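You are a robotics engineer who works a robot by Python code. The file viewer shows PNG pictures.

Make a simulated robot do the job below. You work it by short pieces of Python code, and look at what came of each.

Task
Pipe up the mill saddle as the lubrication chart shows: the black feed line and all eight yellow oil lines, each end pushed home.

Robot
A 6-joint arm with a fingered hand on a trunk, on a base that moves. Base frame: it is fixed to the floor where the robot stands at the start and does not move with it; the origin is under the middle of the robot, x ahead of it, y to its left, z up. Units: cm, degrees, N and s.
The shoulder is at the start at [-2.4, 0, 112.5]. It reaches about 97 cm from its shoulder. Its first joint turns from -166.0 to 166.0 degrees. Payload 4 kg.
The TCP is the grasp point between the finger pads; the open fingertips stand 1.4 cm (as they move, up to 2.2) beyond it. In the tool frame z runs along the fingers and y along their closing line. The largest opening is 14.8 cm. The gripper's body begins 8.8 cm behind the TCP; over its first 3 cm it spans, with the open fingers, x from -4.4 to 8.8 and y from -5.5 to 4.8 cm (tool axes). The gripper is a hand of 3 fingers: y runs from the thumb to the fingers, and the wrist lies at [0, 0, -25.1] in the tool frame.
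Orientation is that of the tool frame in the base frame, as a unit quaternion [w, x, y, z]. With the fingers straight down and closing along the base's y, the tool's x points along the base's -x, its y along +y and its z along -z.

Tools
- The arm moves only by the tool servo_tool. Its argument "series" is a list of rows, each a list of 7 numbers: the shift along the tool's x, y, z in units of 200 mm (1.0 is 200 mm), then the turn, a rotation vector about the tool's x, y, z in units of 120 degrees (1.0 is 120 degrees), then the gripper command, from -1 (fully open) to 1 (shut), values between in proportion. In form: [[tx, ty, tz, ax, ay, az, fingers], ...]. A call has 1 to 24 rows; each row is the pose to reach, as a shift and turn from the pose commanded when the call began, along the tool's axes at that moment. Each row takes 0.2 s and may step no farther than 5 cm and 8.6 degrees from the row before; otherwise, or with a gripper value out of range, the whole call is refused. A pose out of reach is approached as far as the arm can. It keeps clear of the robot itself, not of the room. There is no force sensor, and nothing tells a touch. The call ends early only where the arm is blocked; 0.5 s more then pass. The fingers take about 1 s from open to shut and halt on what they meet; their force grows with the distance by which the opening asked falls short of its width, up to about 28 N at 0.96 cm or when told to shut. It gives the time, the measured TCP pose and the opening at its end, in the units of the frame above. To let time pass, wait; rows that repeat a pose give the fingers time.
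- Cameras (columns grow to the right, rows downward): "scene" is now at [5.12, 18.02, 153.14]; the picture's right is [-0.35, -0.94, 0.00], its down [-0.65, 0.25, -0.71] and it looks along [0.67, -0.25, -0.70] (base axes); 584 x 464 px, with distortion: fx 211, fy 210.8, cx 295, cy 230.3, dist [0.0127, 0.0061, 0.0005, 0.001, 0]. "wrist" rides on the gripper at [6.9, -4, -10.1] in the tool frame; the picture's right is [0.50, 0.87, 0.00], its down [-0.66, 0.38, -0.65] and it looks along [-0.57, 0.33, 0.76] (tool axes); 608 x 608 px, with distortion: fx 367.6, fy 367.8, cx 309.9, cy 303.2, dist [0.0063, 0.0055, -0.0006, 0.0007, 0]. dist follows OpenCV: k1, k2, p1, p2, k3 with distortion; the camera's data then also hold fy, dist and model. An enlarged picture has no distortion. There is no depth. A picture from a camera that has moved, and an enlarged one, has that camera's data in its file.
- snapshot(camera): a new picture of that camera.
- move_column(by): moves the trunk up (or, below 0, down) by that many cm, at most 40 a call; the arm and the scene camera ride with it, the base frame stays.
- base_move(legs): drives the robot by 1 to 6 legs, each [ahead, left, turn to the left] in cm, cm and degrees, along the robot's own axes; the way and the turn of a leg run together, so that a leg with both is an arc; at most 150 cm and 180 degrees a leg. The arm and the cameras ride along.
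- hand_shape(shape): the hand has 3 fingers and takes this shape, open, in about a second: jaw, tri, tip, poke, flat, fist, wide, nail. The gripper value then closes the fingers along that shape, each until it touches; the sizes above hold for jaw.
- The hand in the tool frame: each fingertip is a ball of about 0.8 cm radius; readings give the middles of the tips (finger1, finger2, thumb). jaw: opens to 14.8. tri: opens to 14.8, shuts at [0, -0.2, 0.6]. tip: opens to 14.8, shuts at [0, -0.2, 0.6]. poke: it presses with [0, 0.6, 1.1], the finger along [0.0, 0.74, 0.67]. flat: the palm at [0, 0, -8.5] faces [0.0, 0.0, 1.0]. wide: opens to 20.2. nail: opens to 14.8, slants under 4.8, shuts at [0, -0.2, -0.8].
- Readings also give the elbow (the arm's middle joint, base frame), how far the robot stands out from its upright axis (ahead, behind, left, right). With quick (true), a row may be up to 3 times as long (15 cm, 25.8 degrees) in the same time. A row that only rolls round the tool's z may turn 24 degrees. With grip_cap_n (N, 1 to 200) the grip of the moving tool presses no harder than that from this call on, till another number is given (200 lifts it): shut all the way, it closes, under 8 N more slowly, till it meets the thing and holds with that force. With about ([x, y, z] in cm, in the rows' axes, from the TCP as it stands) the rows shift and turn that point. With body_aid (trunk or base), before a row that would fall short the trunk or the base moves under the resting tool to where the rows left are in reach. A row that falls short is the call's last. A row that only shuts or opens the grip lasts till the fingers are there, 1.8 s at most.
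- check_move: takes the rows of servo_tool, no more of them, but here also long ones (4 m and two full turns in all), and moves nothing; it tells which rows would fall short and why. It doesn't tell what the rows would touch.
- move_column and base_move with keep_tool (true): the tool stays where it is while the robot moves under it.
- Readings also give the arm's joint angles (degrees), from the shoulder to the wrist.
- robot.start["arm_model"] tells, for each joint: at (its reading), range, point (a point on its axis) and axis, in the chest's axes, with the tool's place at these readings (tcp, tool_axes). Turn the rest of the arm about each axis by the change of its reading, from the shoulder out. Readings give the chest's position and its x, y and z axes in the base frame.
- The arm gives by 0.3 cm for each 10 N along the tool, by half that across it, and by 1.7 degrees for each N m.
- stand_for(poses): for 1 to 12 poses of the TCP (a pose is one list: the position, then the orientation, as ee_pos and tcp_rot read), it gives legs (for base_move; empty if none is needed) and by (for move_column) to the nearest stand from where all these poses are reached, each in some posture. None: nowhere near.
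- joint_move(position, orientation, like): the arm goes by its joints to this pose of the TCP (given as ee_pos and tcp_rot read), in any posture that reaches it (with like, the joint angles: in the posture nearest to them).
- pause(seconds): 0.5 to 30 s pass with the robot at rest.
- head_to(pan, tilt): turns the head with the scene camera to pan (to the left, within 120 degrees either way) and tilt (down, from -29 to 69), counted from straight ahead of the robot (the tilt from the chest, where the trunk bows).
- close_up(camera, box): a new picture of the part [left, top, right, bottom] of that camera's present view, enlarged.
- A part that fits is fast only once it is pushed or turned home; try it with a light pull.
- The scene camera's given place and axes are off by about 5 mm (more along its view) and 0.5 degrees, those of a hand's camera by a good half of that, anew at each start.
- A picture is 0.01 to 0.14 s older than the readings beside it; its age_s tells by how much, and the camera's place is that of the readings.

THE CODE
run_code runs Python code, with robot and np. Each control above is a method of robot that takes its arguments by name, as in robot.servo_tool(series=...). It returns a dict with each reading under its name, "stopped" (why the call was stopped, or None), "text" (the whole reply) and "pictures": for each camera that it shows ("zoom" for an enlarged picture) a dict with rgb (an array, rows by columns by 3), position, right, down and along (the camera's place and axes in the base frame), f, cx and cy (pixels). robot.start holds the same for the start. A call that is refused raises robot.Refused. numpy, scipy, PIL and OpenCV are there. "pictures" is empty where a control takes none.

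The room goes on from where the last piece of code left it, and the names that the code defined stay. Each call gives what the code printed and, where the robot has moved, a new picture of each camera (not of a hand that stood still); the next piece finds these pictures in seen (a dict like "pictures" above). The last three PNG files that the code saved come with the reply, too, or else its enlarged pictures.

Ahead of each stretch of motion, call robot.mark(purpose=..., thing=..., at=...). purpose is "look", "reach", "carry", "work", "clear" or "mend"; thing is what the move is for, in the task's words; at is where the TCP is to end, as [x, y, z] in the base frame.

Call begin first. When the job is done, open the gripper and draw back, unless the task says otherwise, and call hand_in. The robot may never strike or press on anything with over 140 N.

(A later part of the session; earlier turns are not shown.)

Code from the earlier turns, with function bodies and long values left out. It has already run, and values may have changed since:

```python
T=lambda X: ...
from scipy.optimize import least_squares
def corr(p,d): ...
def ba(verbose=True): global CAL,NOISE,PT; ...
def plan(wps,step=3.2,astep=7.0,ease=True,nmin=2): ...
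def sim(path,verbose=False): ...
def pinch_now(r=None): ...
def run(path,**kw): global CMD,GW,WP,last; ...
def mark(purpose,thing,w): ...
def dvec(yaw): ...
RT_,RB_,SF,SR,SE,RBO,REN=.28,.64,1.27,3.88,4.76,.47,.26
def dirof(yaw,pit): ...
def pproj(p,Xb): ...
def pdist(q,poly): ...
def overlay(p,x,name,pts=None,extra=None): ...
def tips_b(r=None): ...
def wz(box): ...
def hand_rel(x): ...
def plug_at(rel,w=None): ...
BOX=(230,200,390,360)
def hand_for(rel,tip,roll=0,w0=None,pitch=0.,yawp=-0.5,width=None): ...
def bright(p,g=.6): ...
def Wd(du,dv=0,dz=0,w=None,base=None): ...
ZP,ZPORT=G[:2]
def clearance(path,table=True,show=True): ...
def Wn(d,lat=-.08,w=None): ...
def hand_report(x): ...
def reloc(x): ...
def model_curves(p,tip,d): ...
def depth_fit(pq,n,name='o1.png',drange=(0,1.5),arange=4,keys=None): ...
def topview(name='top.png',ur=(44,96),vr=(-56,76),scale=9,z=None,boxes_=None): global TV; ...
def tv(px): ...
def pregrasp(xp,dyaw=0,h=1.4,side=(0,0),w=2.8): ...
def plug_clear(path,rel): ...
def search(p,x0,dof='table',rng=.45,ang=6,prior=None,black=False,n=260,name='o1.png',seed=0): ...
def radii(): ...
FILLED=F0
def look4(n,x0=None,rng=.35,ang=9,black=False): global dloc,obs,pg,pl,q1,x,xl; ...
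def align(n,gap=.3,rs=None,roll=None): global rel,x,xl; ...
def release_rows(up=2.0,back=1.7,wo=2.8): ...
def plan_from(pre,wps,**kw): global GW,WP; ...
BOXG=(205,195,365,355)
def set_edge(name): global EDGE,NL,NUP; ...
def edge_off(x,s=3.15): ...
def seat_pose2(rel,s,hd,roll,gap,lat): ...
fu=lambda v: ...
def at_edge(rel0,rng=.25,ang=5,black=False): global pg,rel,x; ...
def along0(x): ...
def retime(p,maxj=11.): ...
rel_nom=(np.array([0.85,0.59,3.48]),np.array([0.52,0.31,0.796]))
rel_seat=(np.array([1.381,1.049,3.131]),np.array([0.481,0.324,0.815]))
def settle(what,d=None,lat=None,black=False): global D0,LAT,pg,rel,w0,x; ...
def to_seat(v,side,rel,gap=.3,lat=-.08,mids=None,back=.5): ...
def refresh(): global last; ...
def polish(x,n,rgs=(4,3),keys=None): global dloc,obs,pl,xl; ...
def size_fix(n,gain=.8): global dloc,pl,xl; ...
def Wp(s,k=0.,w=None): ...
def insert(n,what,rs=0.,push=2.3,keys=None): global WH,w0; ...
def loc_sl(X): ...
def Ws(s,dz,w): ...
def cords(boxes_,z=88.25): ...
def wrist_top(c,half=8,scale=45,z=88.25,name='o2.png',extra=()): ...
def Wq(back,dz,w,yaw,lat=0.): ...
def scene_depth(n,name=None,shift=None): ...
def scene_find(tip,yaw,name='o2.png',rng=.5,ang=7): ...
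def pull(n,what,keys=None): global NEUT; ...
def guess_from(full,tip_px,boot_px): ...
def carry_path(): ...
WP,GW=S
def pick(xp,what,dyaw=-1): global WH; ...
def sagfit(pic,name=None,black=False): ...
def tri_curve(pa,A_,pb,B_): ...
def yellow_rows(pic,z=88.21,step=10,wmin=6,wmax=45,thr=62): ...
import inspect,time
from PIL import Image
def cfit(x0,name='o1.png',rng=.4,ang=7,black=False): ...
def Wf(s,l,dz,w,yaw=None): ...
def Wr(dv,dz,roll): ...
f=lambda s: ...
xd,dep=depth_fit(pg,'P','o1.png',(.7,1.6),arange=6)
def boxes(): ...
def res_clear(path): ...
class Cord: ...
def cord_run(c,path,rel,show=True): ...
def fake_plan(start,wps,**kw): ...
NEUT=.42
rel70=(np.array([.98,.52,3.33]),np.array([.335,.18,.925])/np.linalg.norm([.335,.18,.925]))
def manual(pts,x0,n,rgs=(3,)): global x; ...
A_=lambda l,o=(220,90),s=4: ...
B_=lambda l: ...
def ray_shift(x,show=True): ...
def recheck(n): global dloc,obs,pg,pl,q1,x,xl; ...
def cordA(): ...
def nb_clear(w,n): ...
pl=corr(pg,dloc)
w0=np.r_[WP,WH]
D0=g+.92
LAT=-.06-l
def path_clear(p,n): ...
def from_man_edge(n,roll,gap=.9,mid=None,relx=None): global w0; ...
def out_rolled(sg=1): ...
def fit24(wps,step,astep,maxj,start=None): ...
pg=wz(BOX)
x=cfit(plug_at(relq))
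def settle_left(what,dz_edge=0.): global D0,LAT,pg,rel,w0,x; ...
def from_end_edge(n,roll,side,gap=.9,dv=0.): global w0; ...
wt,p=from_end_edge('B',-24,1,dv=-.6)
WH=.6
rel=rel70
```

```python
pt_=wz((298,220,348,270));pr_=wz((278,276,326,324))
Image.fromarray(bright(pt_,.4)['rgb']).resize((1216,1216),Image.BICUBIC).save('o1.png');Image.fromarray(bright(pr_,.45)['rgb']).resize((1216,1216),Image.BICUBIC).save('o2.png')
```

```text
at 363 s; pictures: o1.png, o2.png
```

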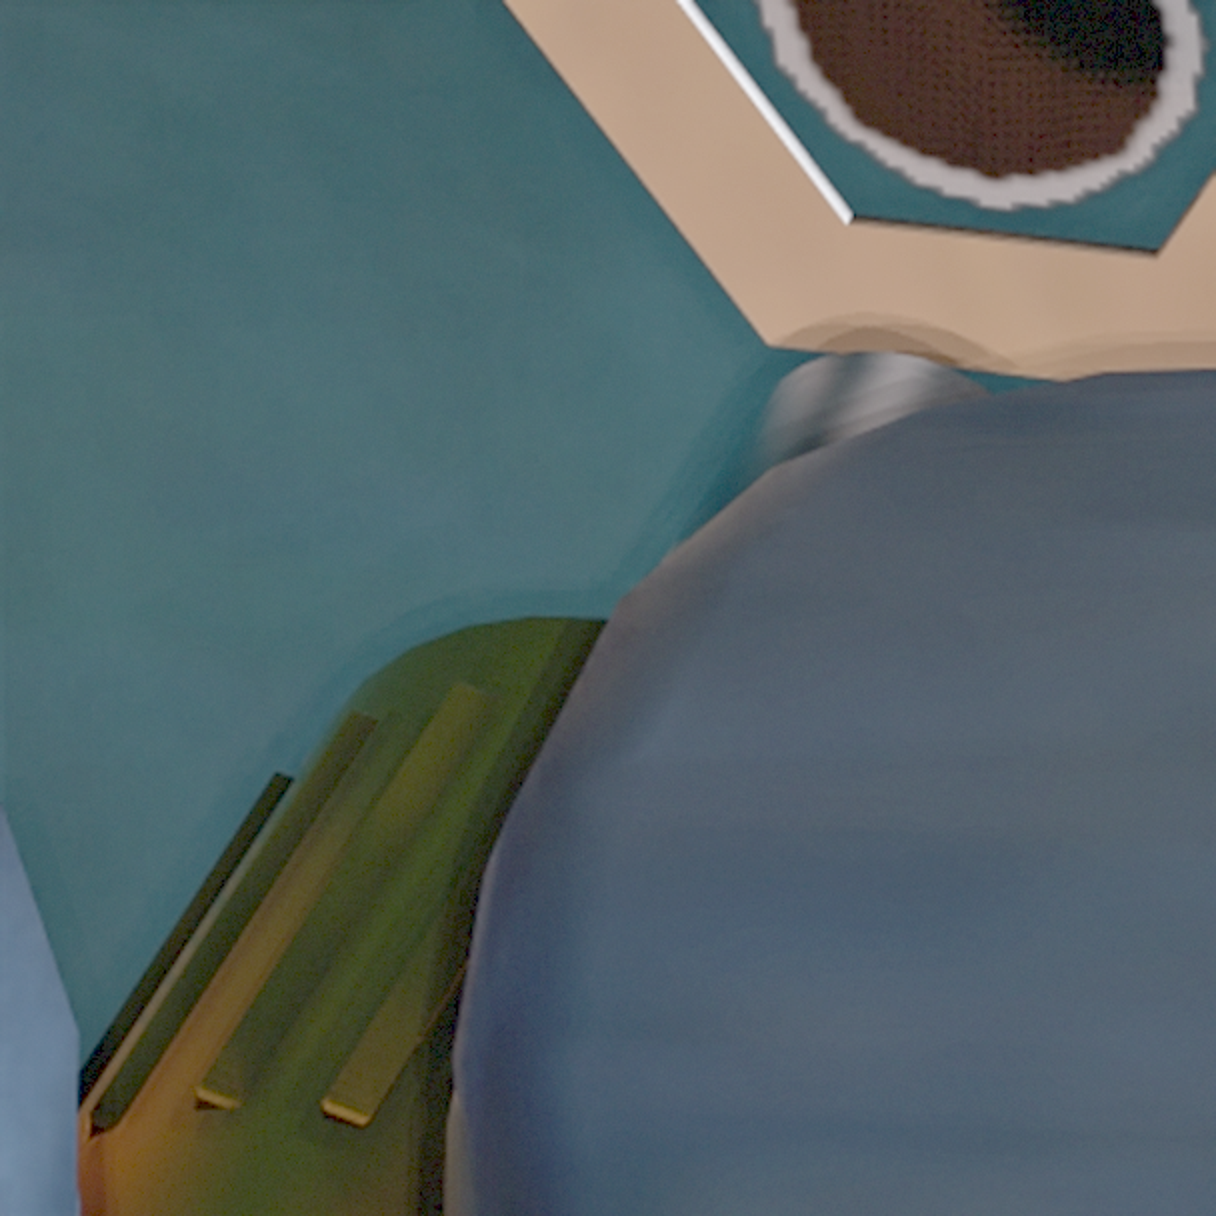

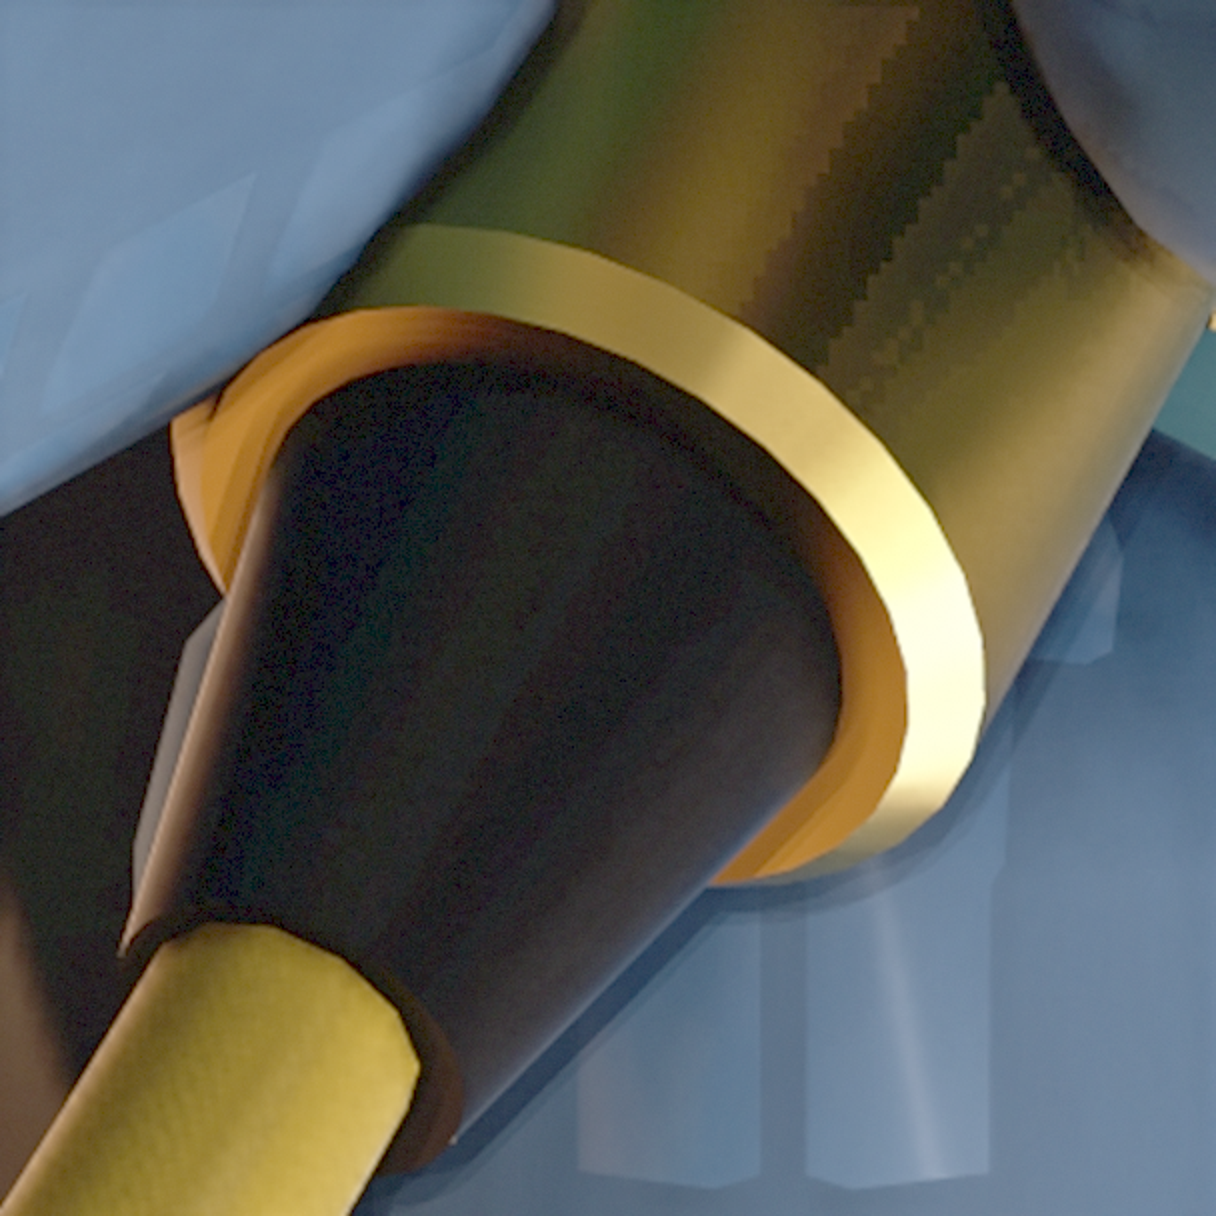

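```python
print('RB_',RB_,'SR',SR,'SE',SE,'RBO',RBO)
H2=lambda l:[((a+.5)/2-.5,(b+.5)/2-.5) for a,b in l]
def ring(x,s,r,n=73):
    d=dirof(x[3],x[4]);a=np.cross(d,[0,0,1.]);a/=np.linalg.norm(a);b=np.cross(d,a);an=np.linspace(0,2*np.pi,n);return x[:3]-s*d+r*(np.cos(an)[:,None]*a+np.sin(an)[:,None]*b)
def fit_full(views,x0,r2=None,fixray=None):
    def f(y):
        x=y[:5];r=[]
        for p,pts in views:
            cs=dict(model_curves(p,x[:3],dirof(x[3],x[4])));cs['ch1']=ring(x,3.775,RB_);cs['ch2']=ring(x,y[5],y[6])
            for k,l in pts.items():
                poly=pproj(p,cs[k]);sg=(1.5 if k in('ch1','ch2','bodyL','front','end') else 4.);r+=[pdist(np.array(q,float),poly)/sg for q in l]
        return np.r_[r,(y[5]-SR)/.03,(y[6]-.55)/.02]
    s=least_squares(f,np.r_[x0,SR,.55],x_scale=[.1,.1,.1,2,2,.03,.02],loss='soft_l1',f_scale=1.5)
    print(s.x.round(3),np.sqrt(np.diag(np.linalg.pinv(s.jac.T@s.jac))).round(3),np.abs(s.fun).mean().round(2));return s.x[:5]
vr=dict(ch1=H2([(410,225),(520,235),(640,275),(760,340),(860,420),(930,505),(975,620),(984,700),(970,765),(930,820),(172,430),(180,490)]),
 ch2=H2([(330,316),(420,307),(540,328),(660,378),(770,455),(850,545),(900,650),(905,730),(880,810),(820,858),(730,883),(225,390),(203,470)]),
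 bodyL=H2([(1210,322),(1140,447),(1060,590),(1000,700)]),bootL=H2([(780,812),(640,950),(480,1115)]),bootR=H2([(262,490),(200,700),(130,920)]),cord=H2([(190,928),(265,925),(340,962),(400,1020)]))
vt=dict(end=H2([(775,395),(830,357),(885,352),(940,367),(985,393)]),front=H2([(352,695),(410,650),(470,627),(535,618),(600,621)]),bodyR=H2([(325,740),(255,850),(170,975),(110,1075)]))
x=fit_full([(pr_,vr),(pt_,vt)],x);hand_report(x);ray_shift(x);xl=reloc(x);print((PT['B']-xl[:3]).round(2),hand_rel(x))
overlay(bright(pg,.5),x,'o1.png')
pa_=wz((280,105,370,195));Image.fromarray(bright(pa_,.45)['rgb']).resize((1216,1216),Image.BICUBIC).save('o2.png')
```

```text
RB_ 0.6302806804440005 SR 3.8669674744236016 SE 4.769667875740746 RBO 0.469408774377654
[86.816 33.528 93.875 -6.859  2.738  3.863  0.552] [0.019 0.017 0.009 0.111 0.09  0.004 0.002] 0.67
f1 [2.52 0.19 1.19] | f2 [ 3.05 -1.09 -0.45] | th [ 3.4   1.1  -0.45] rel tilt 67.8 rel yaw -6.2
ray shift -0.02 [1.2  1.19 1.19] ray [ 0.62 -0.72 -0.31]
[ 0.71  0.43 -0.06] (array([0.781, 0.938, 3.287]), array([0.271, 0.282, 0.92 ]))
at 363 s; pictures: o1.png, o2.png
```

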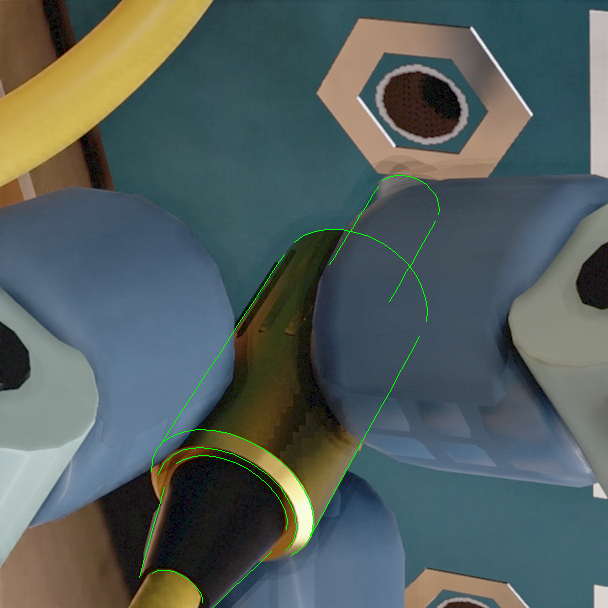

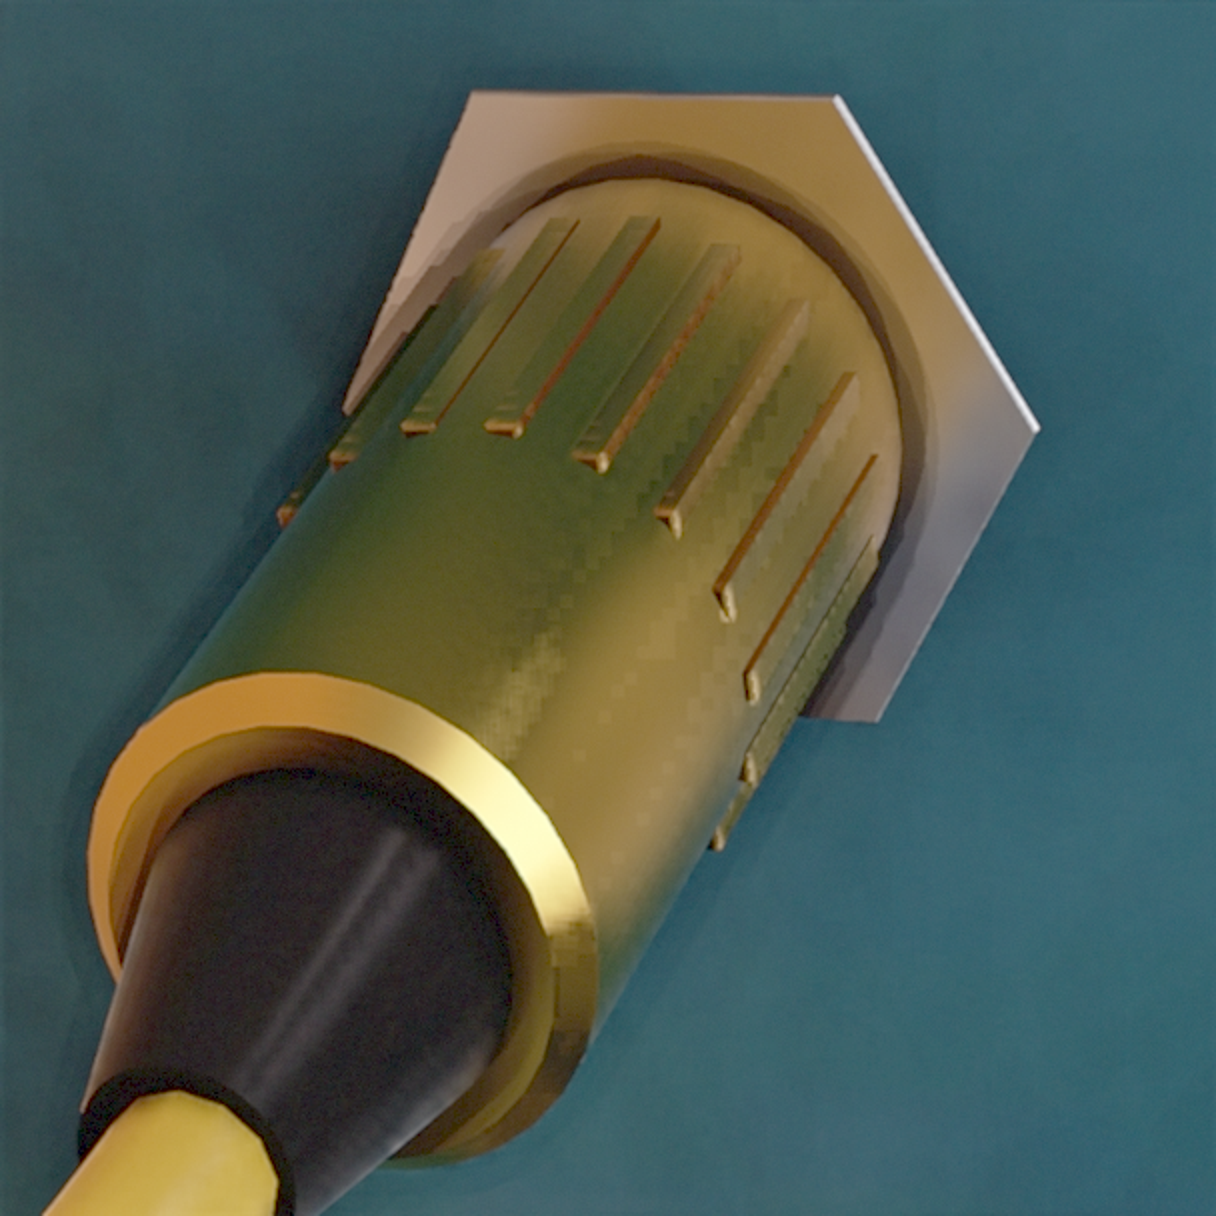

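```python
va=dict(ch1=H2([(190,692),(270,672),(360,681),(450,722),(520,785),(570,862),(595,950),(597,1020),(570,1090),(510,1140),(440,1163),(125,748),(92,820),(90,900),(115,975)]),
 ch2=H2([(215,740),(300,727),(385,750),(460,798),(520,875),(552,960),(548,1040),(510,1105),(130,810),(108,880)]),front=H2([(510,225),(570,190),(650,178),(740,197),(820,255),(875,330),(902,430),(895,510)]),
 bodyL=H2([(700,865),(610,1010)]),bodyR=H2([(270,555),(190,665)]),bootL=H2([(480,1068),(330,1190)]),bootR=H2([(150,870),(90,1090)]),cord=H2([(140,1097),(185,1090),(235,1115),(270,1160)]))
xa=fit_full([(pa_,va)],np.r_[PT['A']+[1.3,0,0],0,0]);xal=reloc(xa);sh=xal[:3]-1.3*dirof(*xal[3:]);print('shoulder - port',(sh-PT['A']).round(2),xal[3:].round(1),'ray',((sh-T(pl['position']))/np.linalg.norm(sh-T(pl['position']))).round(2),np.linalg.norm(sh-T(pl['position'])))
```

```text
[88.825 37.662 93.821 -1.539  1.01   3.858  0.547] [0.027 0.013 0.01  0.138 0.134 0.008 0.003] 0.49
shoulder - port [-0.03  0.02 -0.01] [-1.6  1. ] ray [ 0.84 -0.45 -0.3 ] 14.224518586961107
at 363 s; pictures: none, as the robot has not moved
```

```python
align('B',gap=.3,rs=.01);recheck('B');print(nb_clear(np.r_[WP,.6]+[1.6,0,0,0,0,0,0],'B'))
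```

```text
[ 83.66  33.78  93.17   6.34  64.96 -24.     0.6 ]
clear {}
t 364.0 pinch [83.72 33.76 93.05] err [ 0.06 -0.03 -0.11] rot [ 0.06 -0.16 -0.19] w 1.45 [[1.1, 0.58, 0.51], [-1.04, 0.74, 0.51], [0.03, -1.2, 0.41]] q [-35.3, 41.9, 0.0, 111.4, 48.3, -55.5, 14.2]
B [0.   0.04 0.01] 0.201 0.104 False | D [ 0.   -0.16 -0.01] 0.344 0.008 True | 
loc [ 0.001 -0.082  0.009  0.04   0.    -0.004] sd [0.03  0.03  0.069] chi [ 0.  -0.2]
tip to hole [ 0.37 -0.03 -0.04] [-0.7  0.1]
{'Acord': (-0.61, 'th')}
at 364 s; pictures: scene, wrist, o1.png
```

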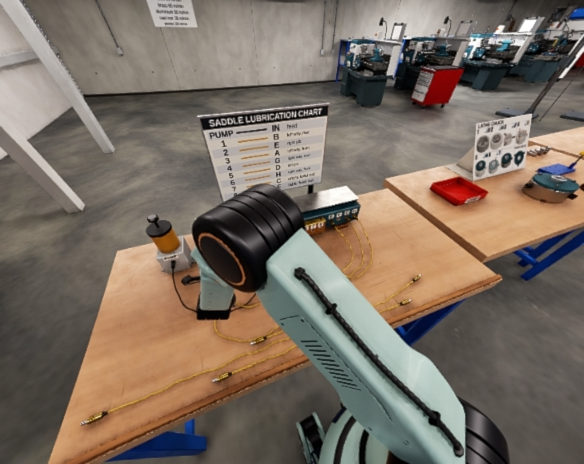

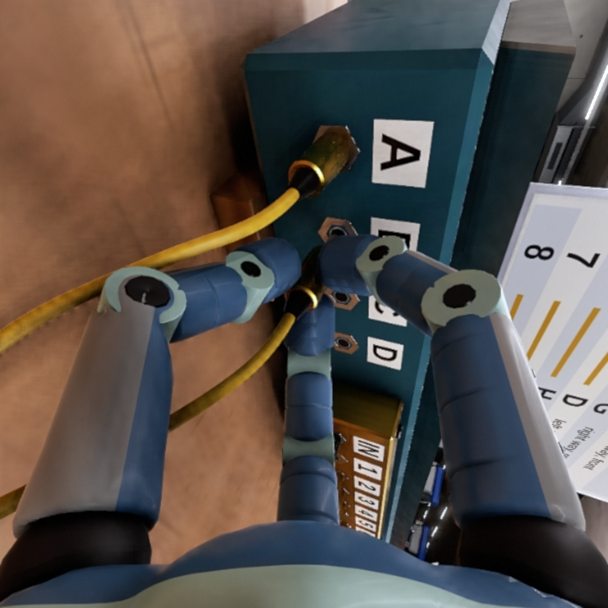

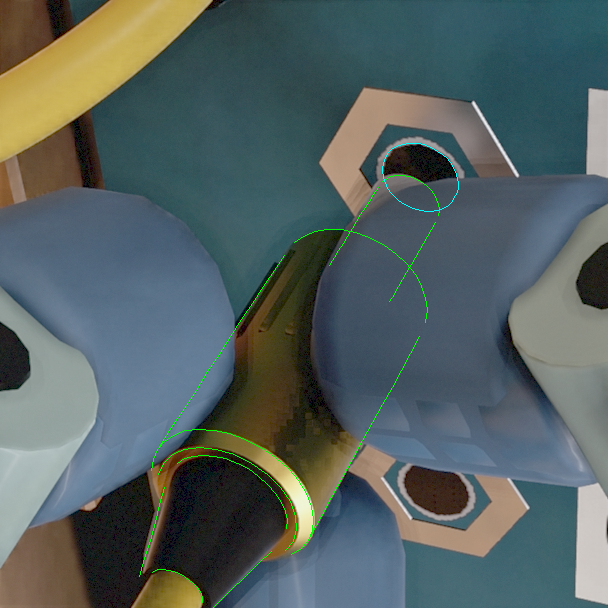

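```python
ok=insert('B','yellow oil line B-1',rs=0.,push=2.4);print(ok,dep)
```

```text
t 365.3 pinch [84.58 33.63 93.06] err [-0.04 -0.13 -0.06] rot [ 0.08 -0.08 -0.05] w 1.4 [[1.02, 0.54, 0.38], [-1.16, 0.6, 0.52], [0.02, -1.23, 0.46]] q [-34.7, 42.3, 0.0, 110.1, 48.0, -54.7, 13.6]
loc [-0.037 -0.071  0.013  0.034 -0.018 -0.   ] sd [0.029 0.03  0.069] chi [-0.1 -0.2]
B depth 0.29 yaw,pitch [-0.9 -0.3] off [ 0.   -0.01] score 0.45
f1 [2.59 0.07 1.08] | f2 [ 3.   -1.13 -0.7 ] | th [ 3.28  1.03 -0.58] rel tilt 68.4 rel yaw -6.9
cam [75.82 43.22 98.6 ]
t 366.6 pinch [85.7  33.65 93.08] err [-0.73 -0.05  0.11] rot [-0.12 -0.31 -0.1 ] w 1.38 [[0.9, 0.46, 0.23], [-1.17, 0.35, 0.48], [0.02, -1.23, 0.46]] q [-33.8, 43.2, 0.0, 107.6, 47.9, -53.4, 12.4]
loc [-0.03  -0.111  0.022  0.052 -0.014 -0.   ] sd [0.029 0.031 0.069] chi [-0.1 -0.3]
B depth 1.44 yaw,pitch [1.8 1.3] off [-0.    0.01] score 0.44
f1 [2.73 0.18 1.09] | f2 [ 3.17 -0.8  -0.7 ] | th [ 3.26  1.17 -0.47] rel tilt 66.1 rel yaw -5.0
cam [76.97 43.27 98.66]
t 367.5 pinch [85.59 33.73 93.2 ] err [ 0.42 -0.02  0.07] rot [ 0.04 -0.27 -0.03] w 1.27 [[0.94, 0.42, 0.43], [-1.25, 0.5, 0.42], [0.02, -1.23, 0.46]] q [-34.1, 42.9, 0.0, 108.6, 47.9, -54.0, 13.0]
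loc [0. 0. 0. 0. 0. 0.] sd [0.07 0.07 0.07] chi []
B depth 1.05 yaw,pitch [-1.4 -3.3] off [0.02 0.01] score 0.46
f1 [2.45 0.13 1.06] | f2 [ 2.93 -1.09 -0.7 ] | th [ 3.04  1.05 -0.49] rel tilt 71.6 rel yaw -6.0
cam [76.74 43.22 98.72]
False 1.048159506802192
at 367 s; pictures: scene, wrist, o1.png, o2.png, o3.png
```

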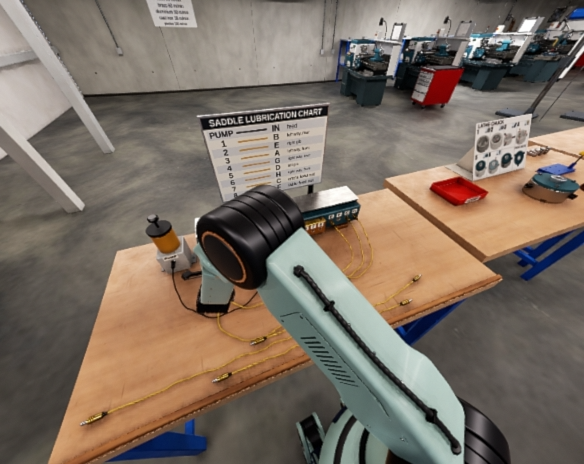

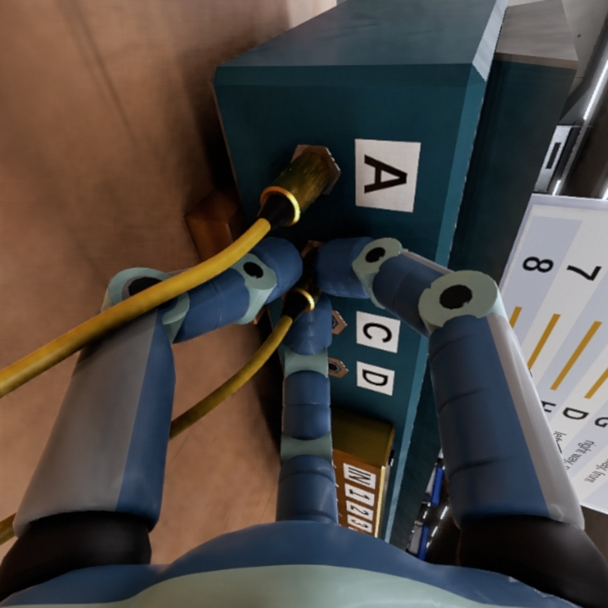

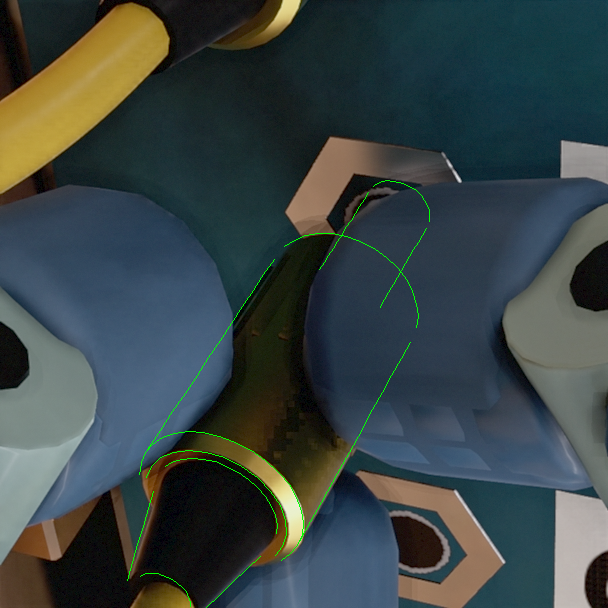

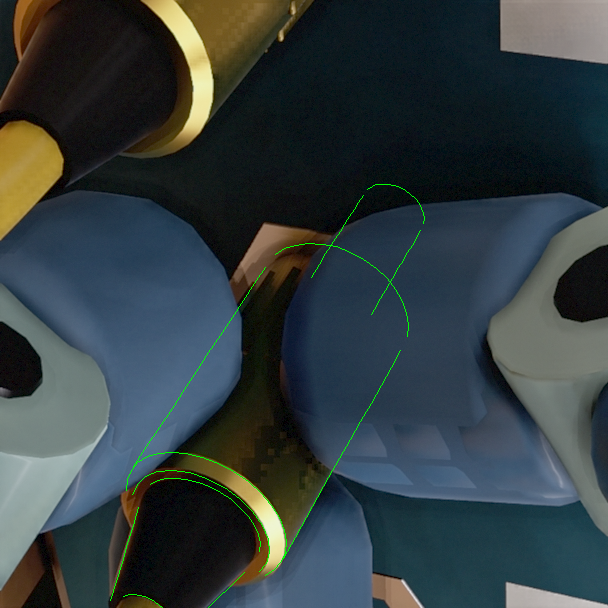

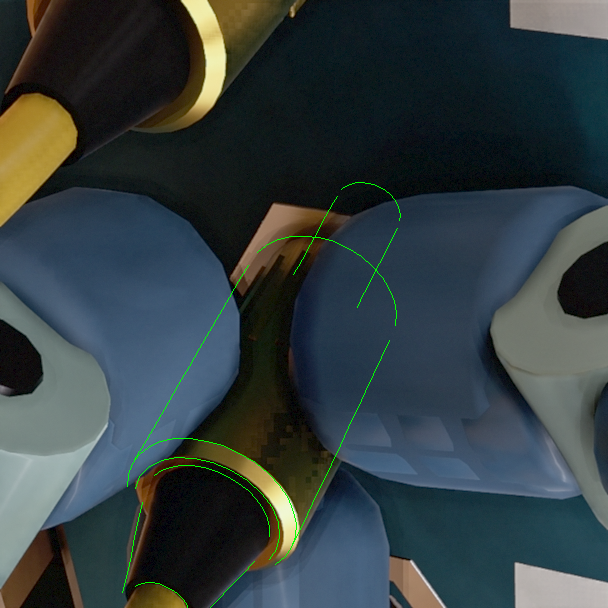

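```python
pt_=wz((292,230,332,270));pr_=wz((274,278,322,326))
Image.fromarray(bright(pt_,.4)['rgb']).save('o1.png');Image.fromarray(bright(wz((255,135,355,235)),.45)['rgb']).save('o2.png')
pl=corr(pg,np.array([-.03,-.1,.02,.05,-.014,0]));xd,dep=depth_fit(pl,'B','o3.png',(1.0,1.5),arange=2)
```

```text
B depth 1.34 yaw,pitch [ 1.2 -0.1] off [0.   0.02] score 0.49
at 367 s; pictures: o1.png, o2.png, o3.png
```

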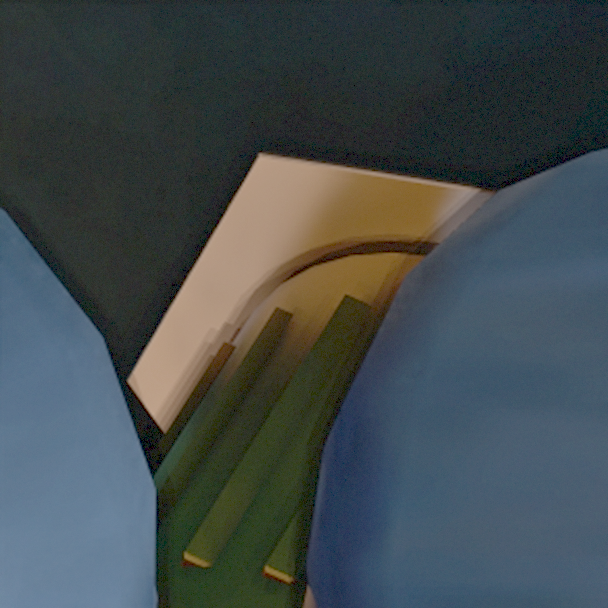

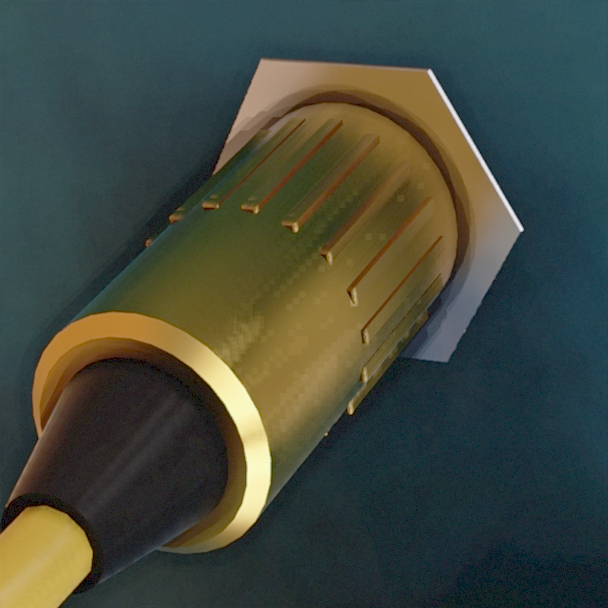

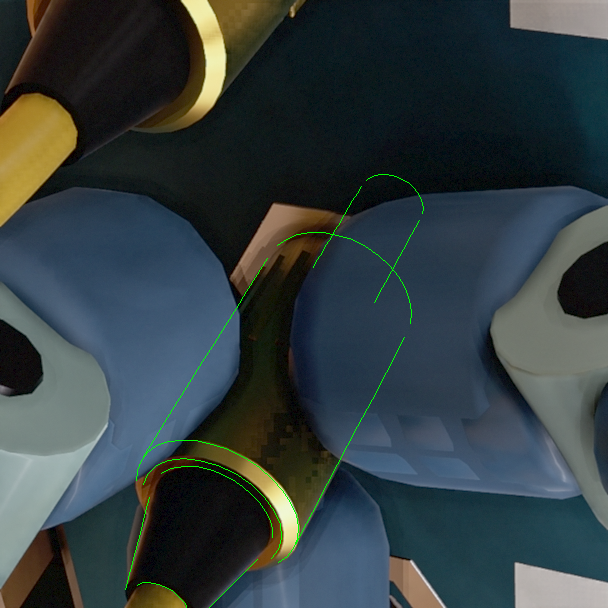

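```python
FILLED.add('B');topview('o1.png',ur=(44,80),vr=(-10,60),scale=15)
```

```text
at 367 s; pictures: o1.png
```

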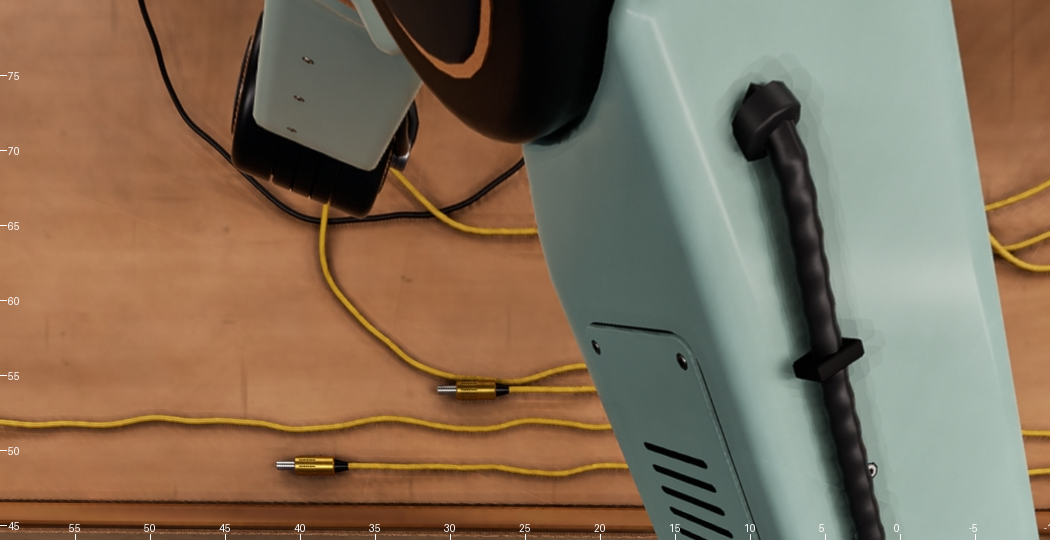

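```python
xs=np.array([57.4,6.4,ZP,-86,0.]);hov=pregrasp(xs,dyaw=-1,h=3.2,w=2.7)
pre,c=release_rows(wo=2.4);c=Wd(NEUT-1.8,-.5,1.2,w=2.5);c[4]-=3;c[5]*=.8
d=Wd(NEUT-4,-2.6,3.6,w=2.7);d[4]-=6;d[5]*=.5;d[3]=-3
m1=np.array([73,24,99.5,-32,57,-6,2.7]);m2=hov+[3.0,3,3.5,14,1,0,0]
p=plan_from(pre,[c,d,m1,m2,hov],step=4.0,astep=7.8);p=retime(p,14);print(sim(p));clearance(p[2:]);path_clear(p[1:7],'C')
mark('clear','yellow oil line B-1',d);run(p[:2],grip_cap_n=5)
mark('reach','yellow oil line B-1: right plug',hov);run(p[2:],grip_cap_n=5);time.sleep(.4)
xp=xs.copy();wrist_top((57,9),half=8,scale=50,name='o2.png')
```

```text
{'n': 17, 'err': np.float64(0.0), 'maxstep': np.float64(9.0), 'j6': (-67, -47), 'j4': 127, 'end': array([-32.,  31.,   0., 126., 125., -66.,  47.])}
clear {'saddle': (0.96, 'f1', 0), 'plugA': (1.2, 'th', 0), 'plugB': (0.01, 'th', 0)}
neighbours {'Acord': (-0.81, 'th', 1), 'Bplug': (-0.01, 'th', 1), 'Bcord': (-0.0, 'th', 2)}
t 368.4 pinch [85.59 33.74 93.19] err [ 0.17 -0.02  0.02] rot [ 0.08 -0.08 -0.05] w 2.42 [[1.61, 1.02, 0.6], [-1.77, 1.11, 0.57], [0.0, -2.06, 0.61]] q [-34.1, 42.8, 0.0, 108.5, 48.0, -53.7, 12.8]
t 371.8 pinch [57.13  9.45 91.76] err [-0.05 -0.09 -0.07] rot [ 0.   -0.28  0.08] w 2.63 [[1.75, 1.16, 0.59], [-1.91, 1.08, 0.61], [0.0, -2.06, 0.61]] q [-32.0, 31.3, 0.0, 126.9, 124.6, -65.5, 47.6]
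at 372 s; pictures: scene, wrist, o2.png
```

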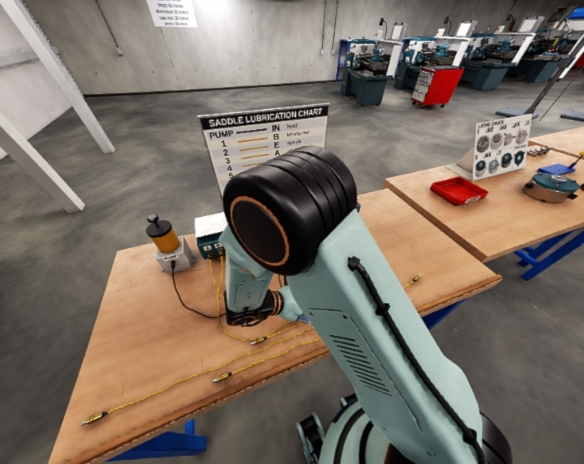

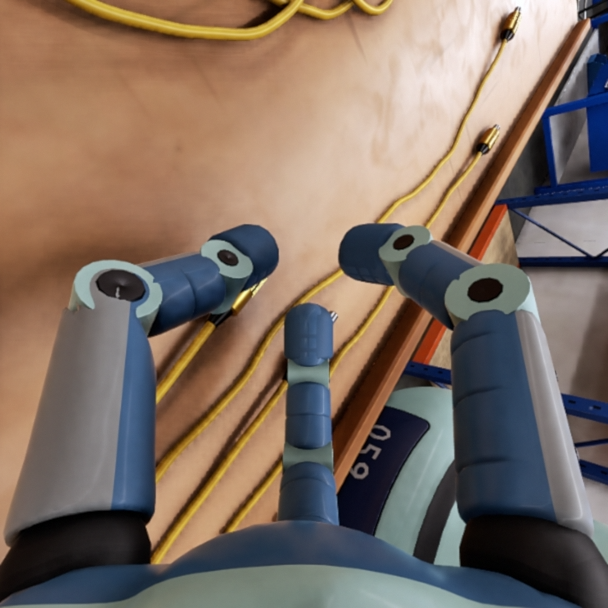

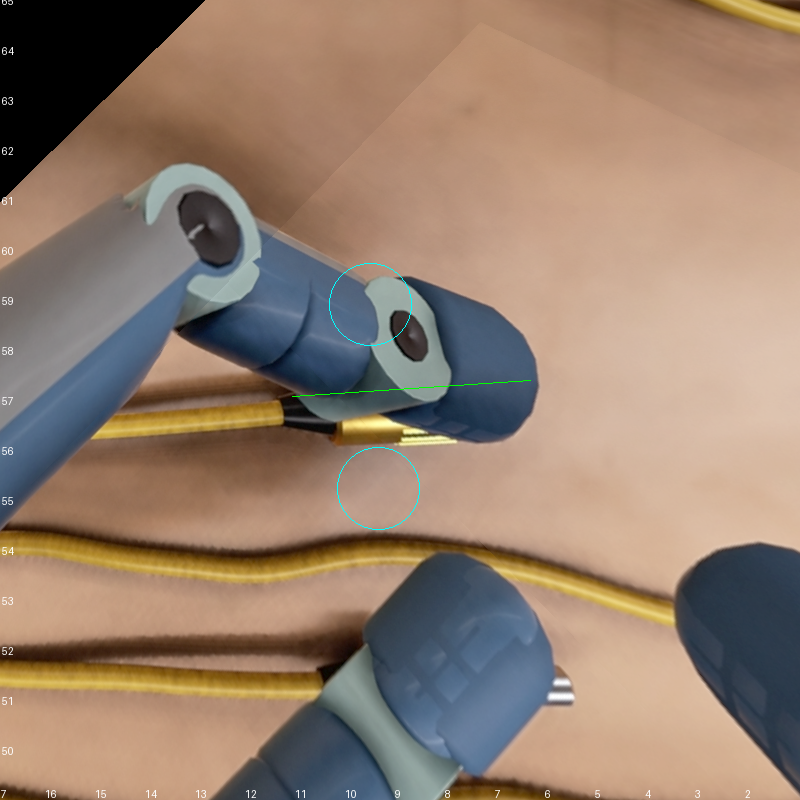

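```python
pg=wz((170,230,330,390));xs=search(pg,np.array([57.15,6.8,ZP,-88,0.]),rng=.35,ang=3,name='o2.png')
hov=pregrasp(xs,dyaw=-1,h=1.4,w=2.7);run(plan([hov],step=1.3),grip_cap_n=5);time.sleep(.4)
pg=wz(BOXG);xp=search(pg,xs);print((xp-xs).round(2))
```

```text
plug [ 57.14   6.77  88.63 -87.51   0.  ] score 0.77 0.76 res 0.45
t 372.8 pinch [56.97  9.8  89.95] err [-0.03 -0.12 -0.08] rot [-0.03 -0.28  0.22] w 2.63 [[1.75, 1.16, 0.59], [-1.91, 1.08, 0.61], [0.0, -2.06, 0.61]] q [-32.1, 34.4, 0.0, 125.4, 125.1, -64.9, 49.3]
plug [ 57.18   6.69  88.63 -87.09   0.01] score 1.04 1.01 res 0.89
[ 0.04 -0.07  0.    0.42  0.01]
at 373 s; pictures: scene, wrist, o2.png, o1.png
```

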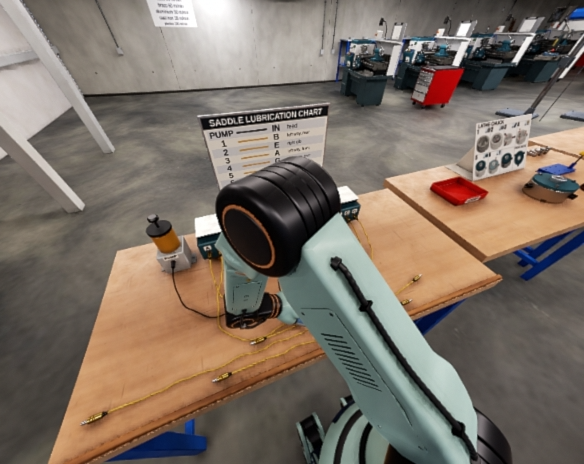

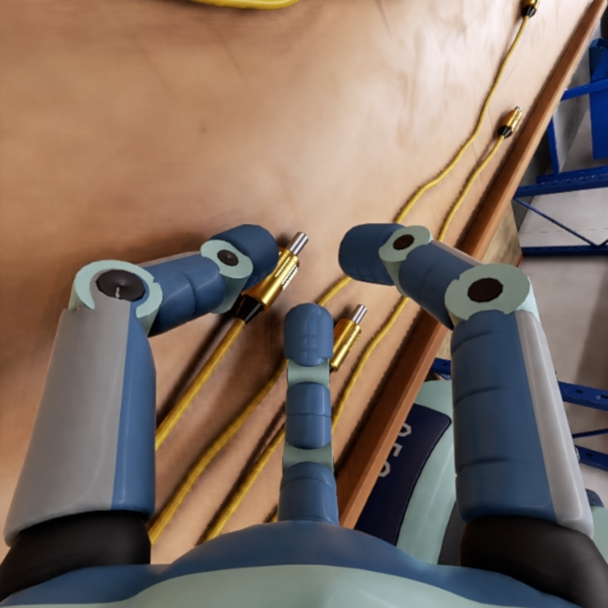

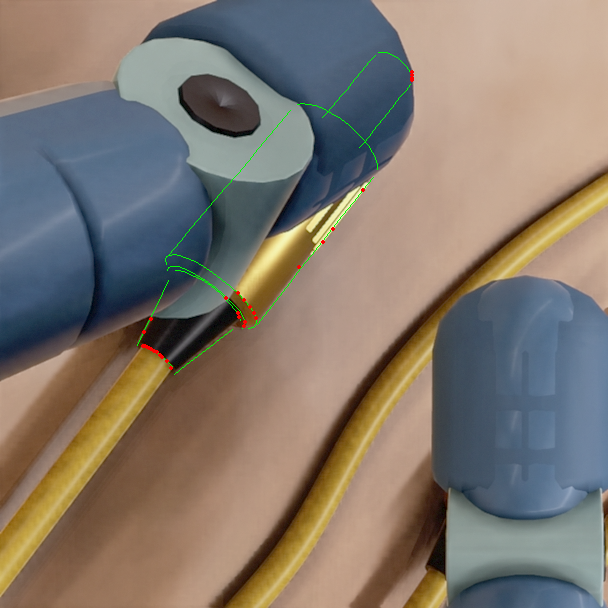

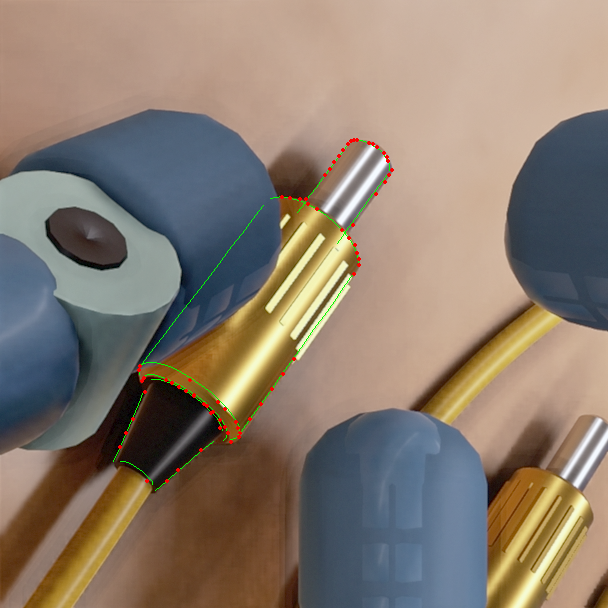

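```python
ok=pick(xp,'yellow oil line B-1: right plug');print(ok);time.sleep(.2);pg=wz(BOXG);x=cfit(plug_at(rel_nom),rng=.3,ang=5);print(tips_b())
def cordF(pts,n):
    c=Cord(pts+[list(PT[n]-[3.5,0,0]),list(PT[n]+[1.3,0,0])],fixed=True);c.X[-3:]=[PT[n]-[3.5,0,0],PT[n]-[1.9,0,0],PT[n]+[1.3,0,0]];return c
PB=[[57.18,6.7,88.63],[56.9,11.5,88.5],[55.8,19,88.25],[54.8,26,88.25],[56,32,88.25],[60,37,88.25],[65,38.3,88.4],[72,36.5,89.5],[78,34.5,92]]
set_edge('man');WH=1.;relq=(np.array([.97,.53,3.4]),np.array([.555,.295,.778])/np.linalg.norm([.555,.295,.778]));a=np.r_[WP,WH]
for v,y1,y2 in((6,-62,-62),(6,-80,-80),(0,-62,-65)):
    ws=seat_pose2(relq,v,-90.5,40,.4,-.1)
    p=plan([a+[.5,-.1,3,2,0,0,0],[68,8.5+(v-6)*.4,96.8,y1,54,4,1],[77.5,v+.5,99.8,y2,53,15,1],ws+[-2.2,0,1.3,4,0,-6,0],ws],step=2.5,astep=6.6);p=retime(p,14);p[:,6]=WH
    c=cordF(PB,'B');c.step(a[:3]+[0,0,.2],dvec(-87));o_=cord_run(c,p,relq,False);print(v,y1,y2,o_[:,5].round(0),o_[:,6].round(0)[-6:],sim(p)['n'],c.X[:,0].min().round(1))
```

```text
t 374.3 pinch [57.11  9.95 88.62] err [0.05 0.05 0.18] rot [-0.09 -0.29 -0.29] w 1.47 [[0.6, 0.38, 0.16], [-0.94, 1.01, 0.46], [-0.02, -1.15, 0.4]] q [-32.0, 36.7, 0.0, 124.5, 124.4, -64.0, 50.7]
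radii [0.71 1.38 1.15]
False
plug [ 57.41   6.75  88.84 -83.44  -0.46] score 0.9 0.93 res 0.55
centred [ 57.29   6.64  88.66 -83.44  -0.46]
f1 [2.71 0.11 1.46] | f2 [ 3.17 -1.17  0.45] | th [3.18 1.17 0.26] rel tilt 54.6 rel yaw 4.9
[[57.086  9.333 90.141]
 [55.766  9.651 89.133]
 [58.091  9.931 88.951]]
6 -62 -62 [ 6.  8.  5.  2. -0. -0.  2.  5.  9. 13. 18. 27. 35. 42. 49. 56. 61. 62.] [-43. -40. -35. -30. -20. -16.] 18 67.0
6 -80 -80 [ 6.  9.  9. 10. 12. 15. 18. 20. 24. 28. 34. 42. 49. 56. 61. 62.] [-45. -41. -36. -30. -20. -16.] 16 67.0
0 -62 -65 [ 6.  8.  4.  0. -3. -4. -3. -1.  1.  4.  9. 18. 28. 37. 45. 53. 58. 60.] [-46. -43. -38. -32. -22. -18.] 18 68.3
at 374 s; pictures: scene, wrist, o1.png
```

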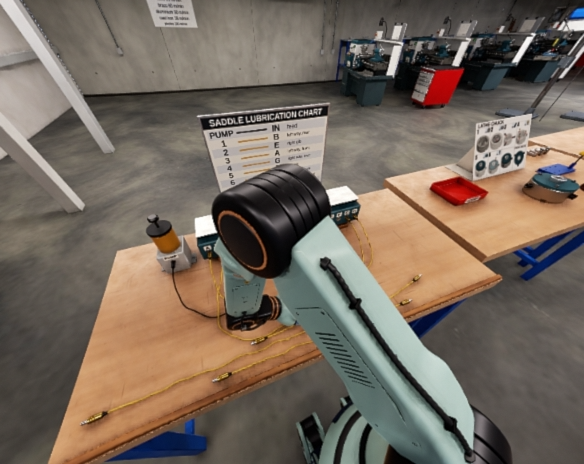

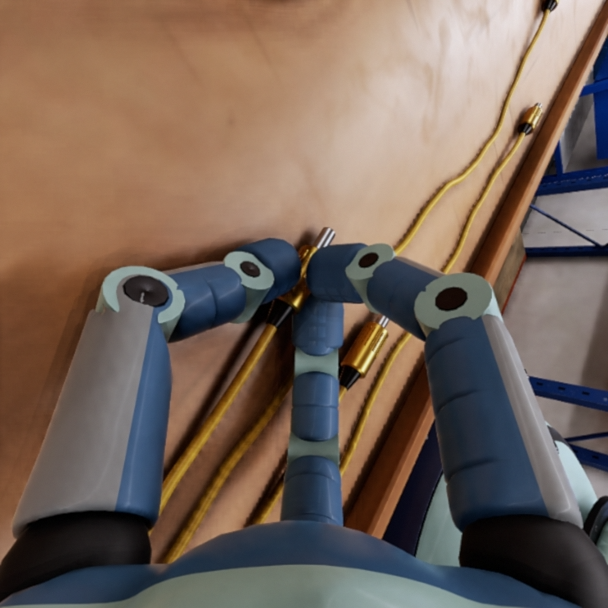

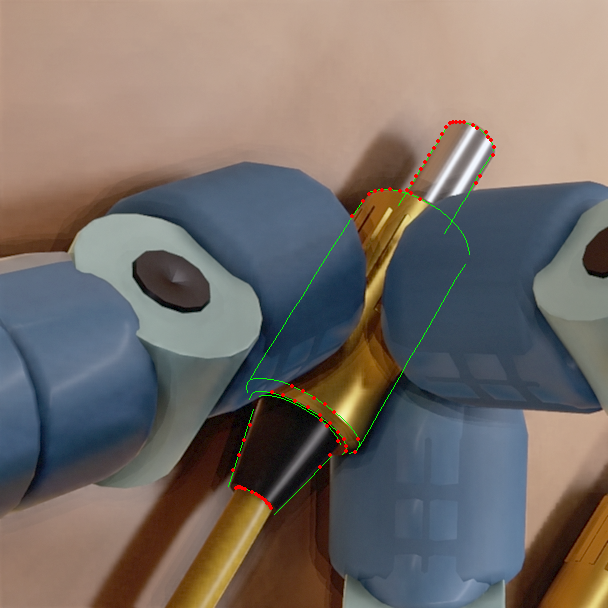

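```python
w0=np.r_[WP,WH];w0[0]-=.14;w0[3]=-85.5
mark('reach','yellow oil line B-1: right plug',w0)
r_=Wd(.1,0,.35,w=2.3);r_[3]=-87
run([r_,Wd(0,0,.35,w=2.3),Wd(0,0,.08,w=2.0),Wd(0,0,0,w=1.),Wd(0,0,0,w=1.)],grip_cap_n=5);print(radii());time.sleep(.2);pg=wz(BOXG);x=cfit(plug_at(rel_nom),rng=.3,ang=5);print(tips_b())
```

```text
t 375.9 pinch [57.04  9.91 88.71] err [0.13 0.01 0.27] rot [ 0.09 -0.08 -0.15] w 1.36 [[0.63, 0.43, 0.24], [-0.93, 0.9, 0.53], [-0.02, -1.15, 0.4]] q [-32.6, 36.2, 0.0, 126.2, 122.2, -63.0, 51.1]
[0.76 1.29 1.15]
plug [ 57.44   6.58  88.61 -79.03  -1.85] score 0.82 0.82 res 0.61
centred [ 57.53   6.67  88.75 -79.03  -1.85]
f1 [2.62 0.01 1.39] | f2 [ 3.14 -1.13  0.31] | th [3.12 1.11 0.19] rel tilt 55.8 rel yaw 6.6
[[57.035  9.192 90.223]
 [55.821  9.523 89.149]
 [58.026  9.936 89.037]]
at 376 s; pictures: scene, wrist, o1.png
```

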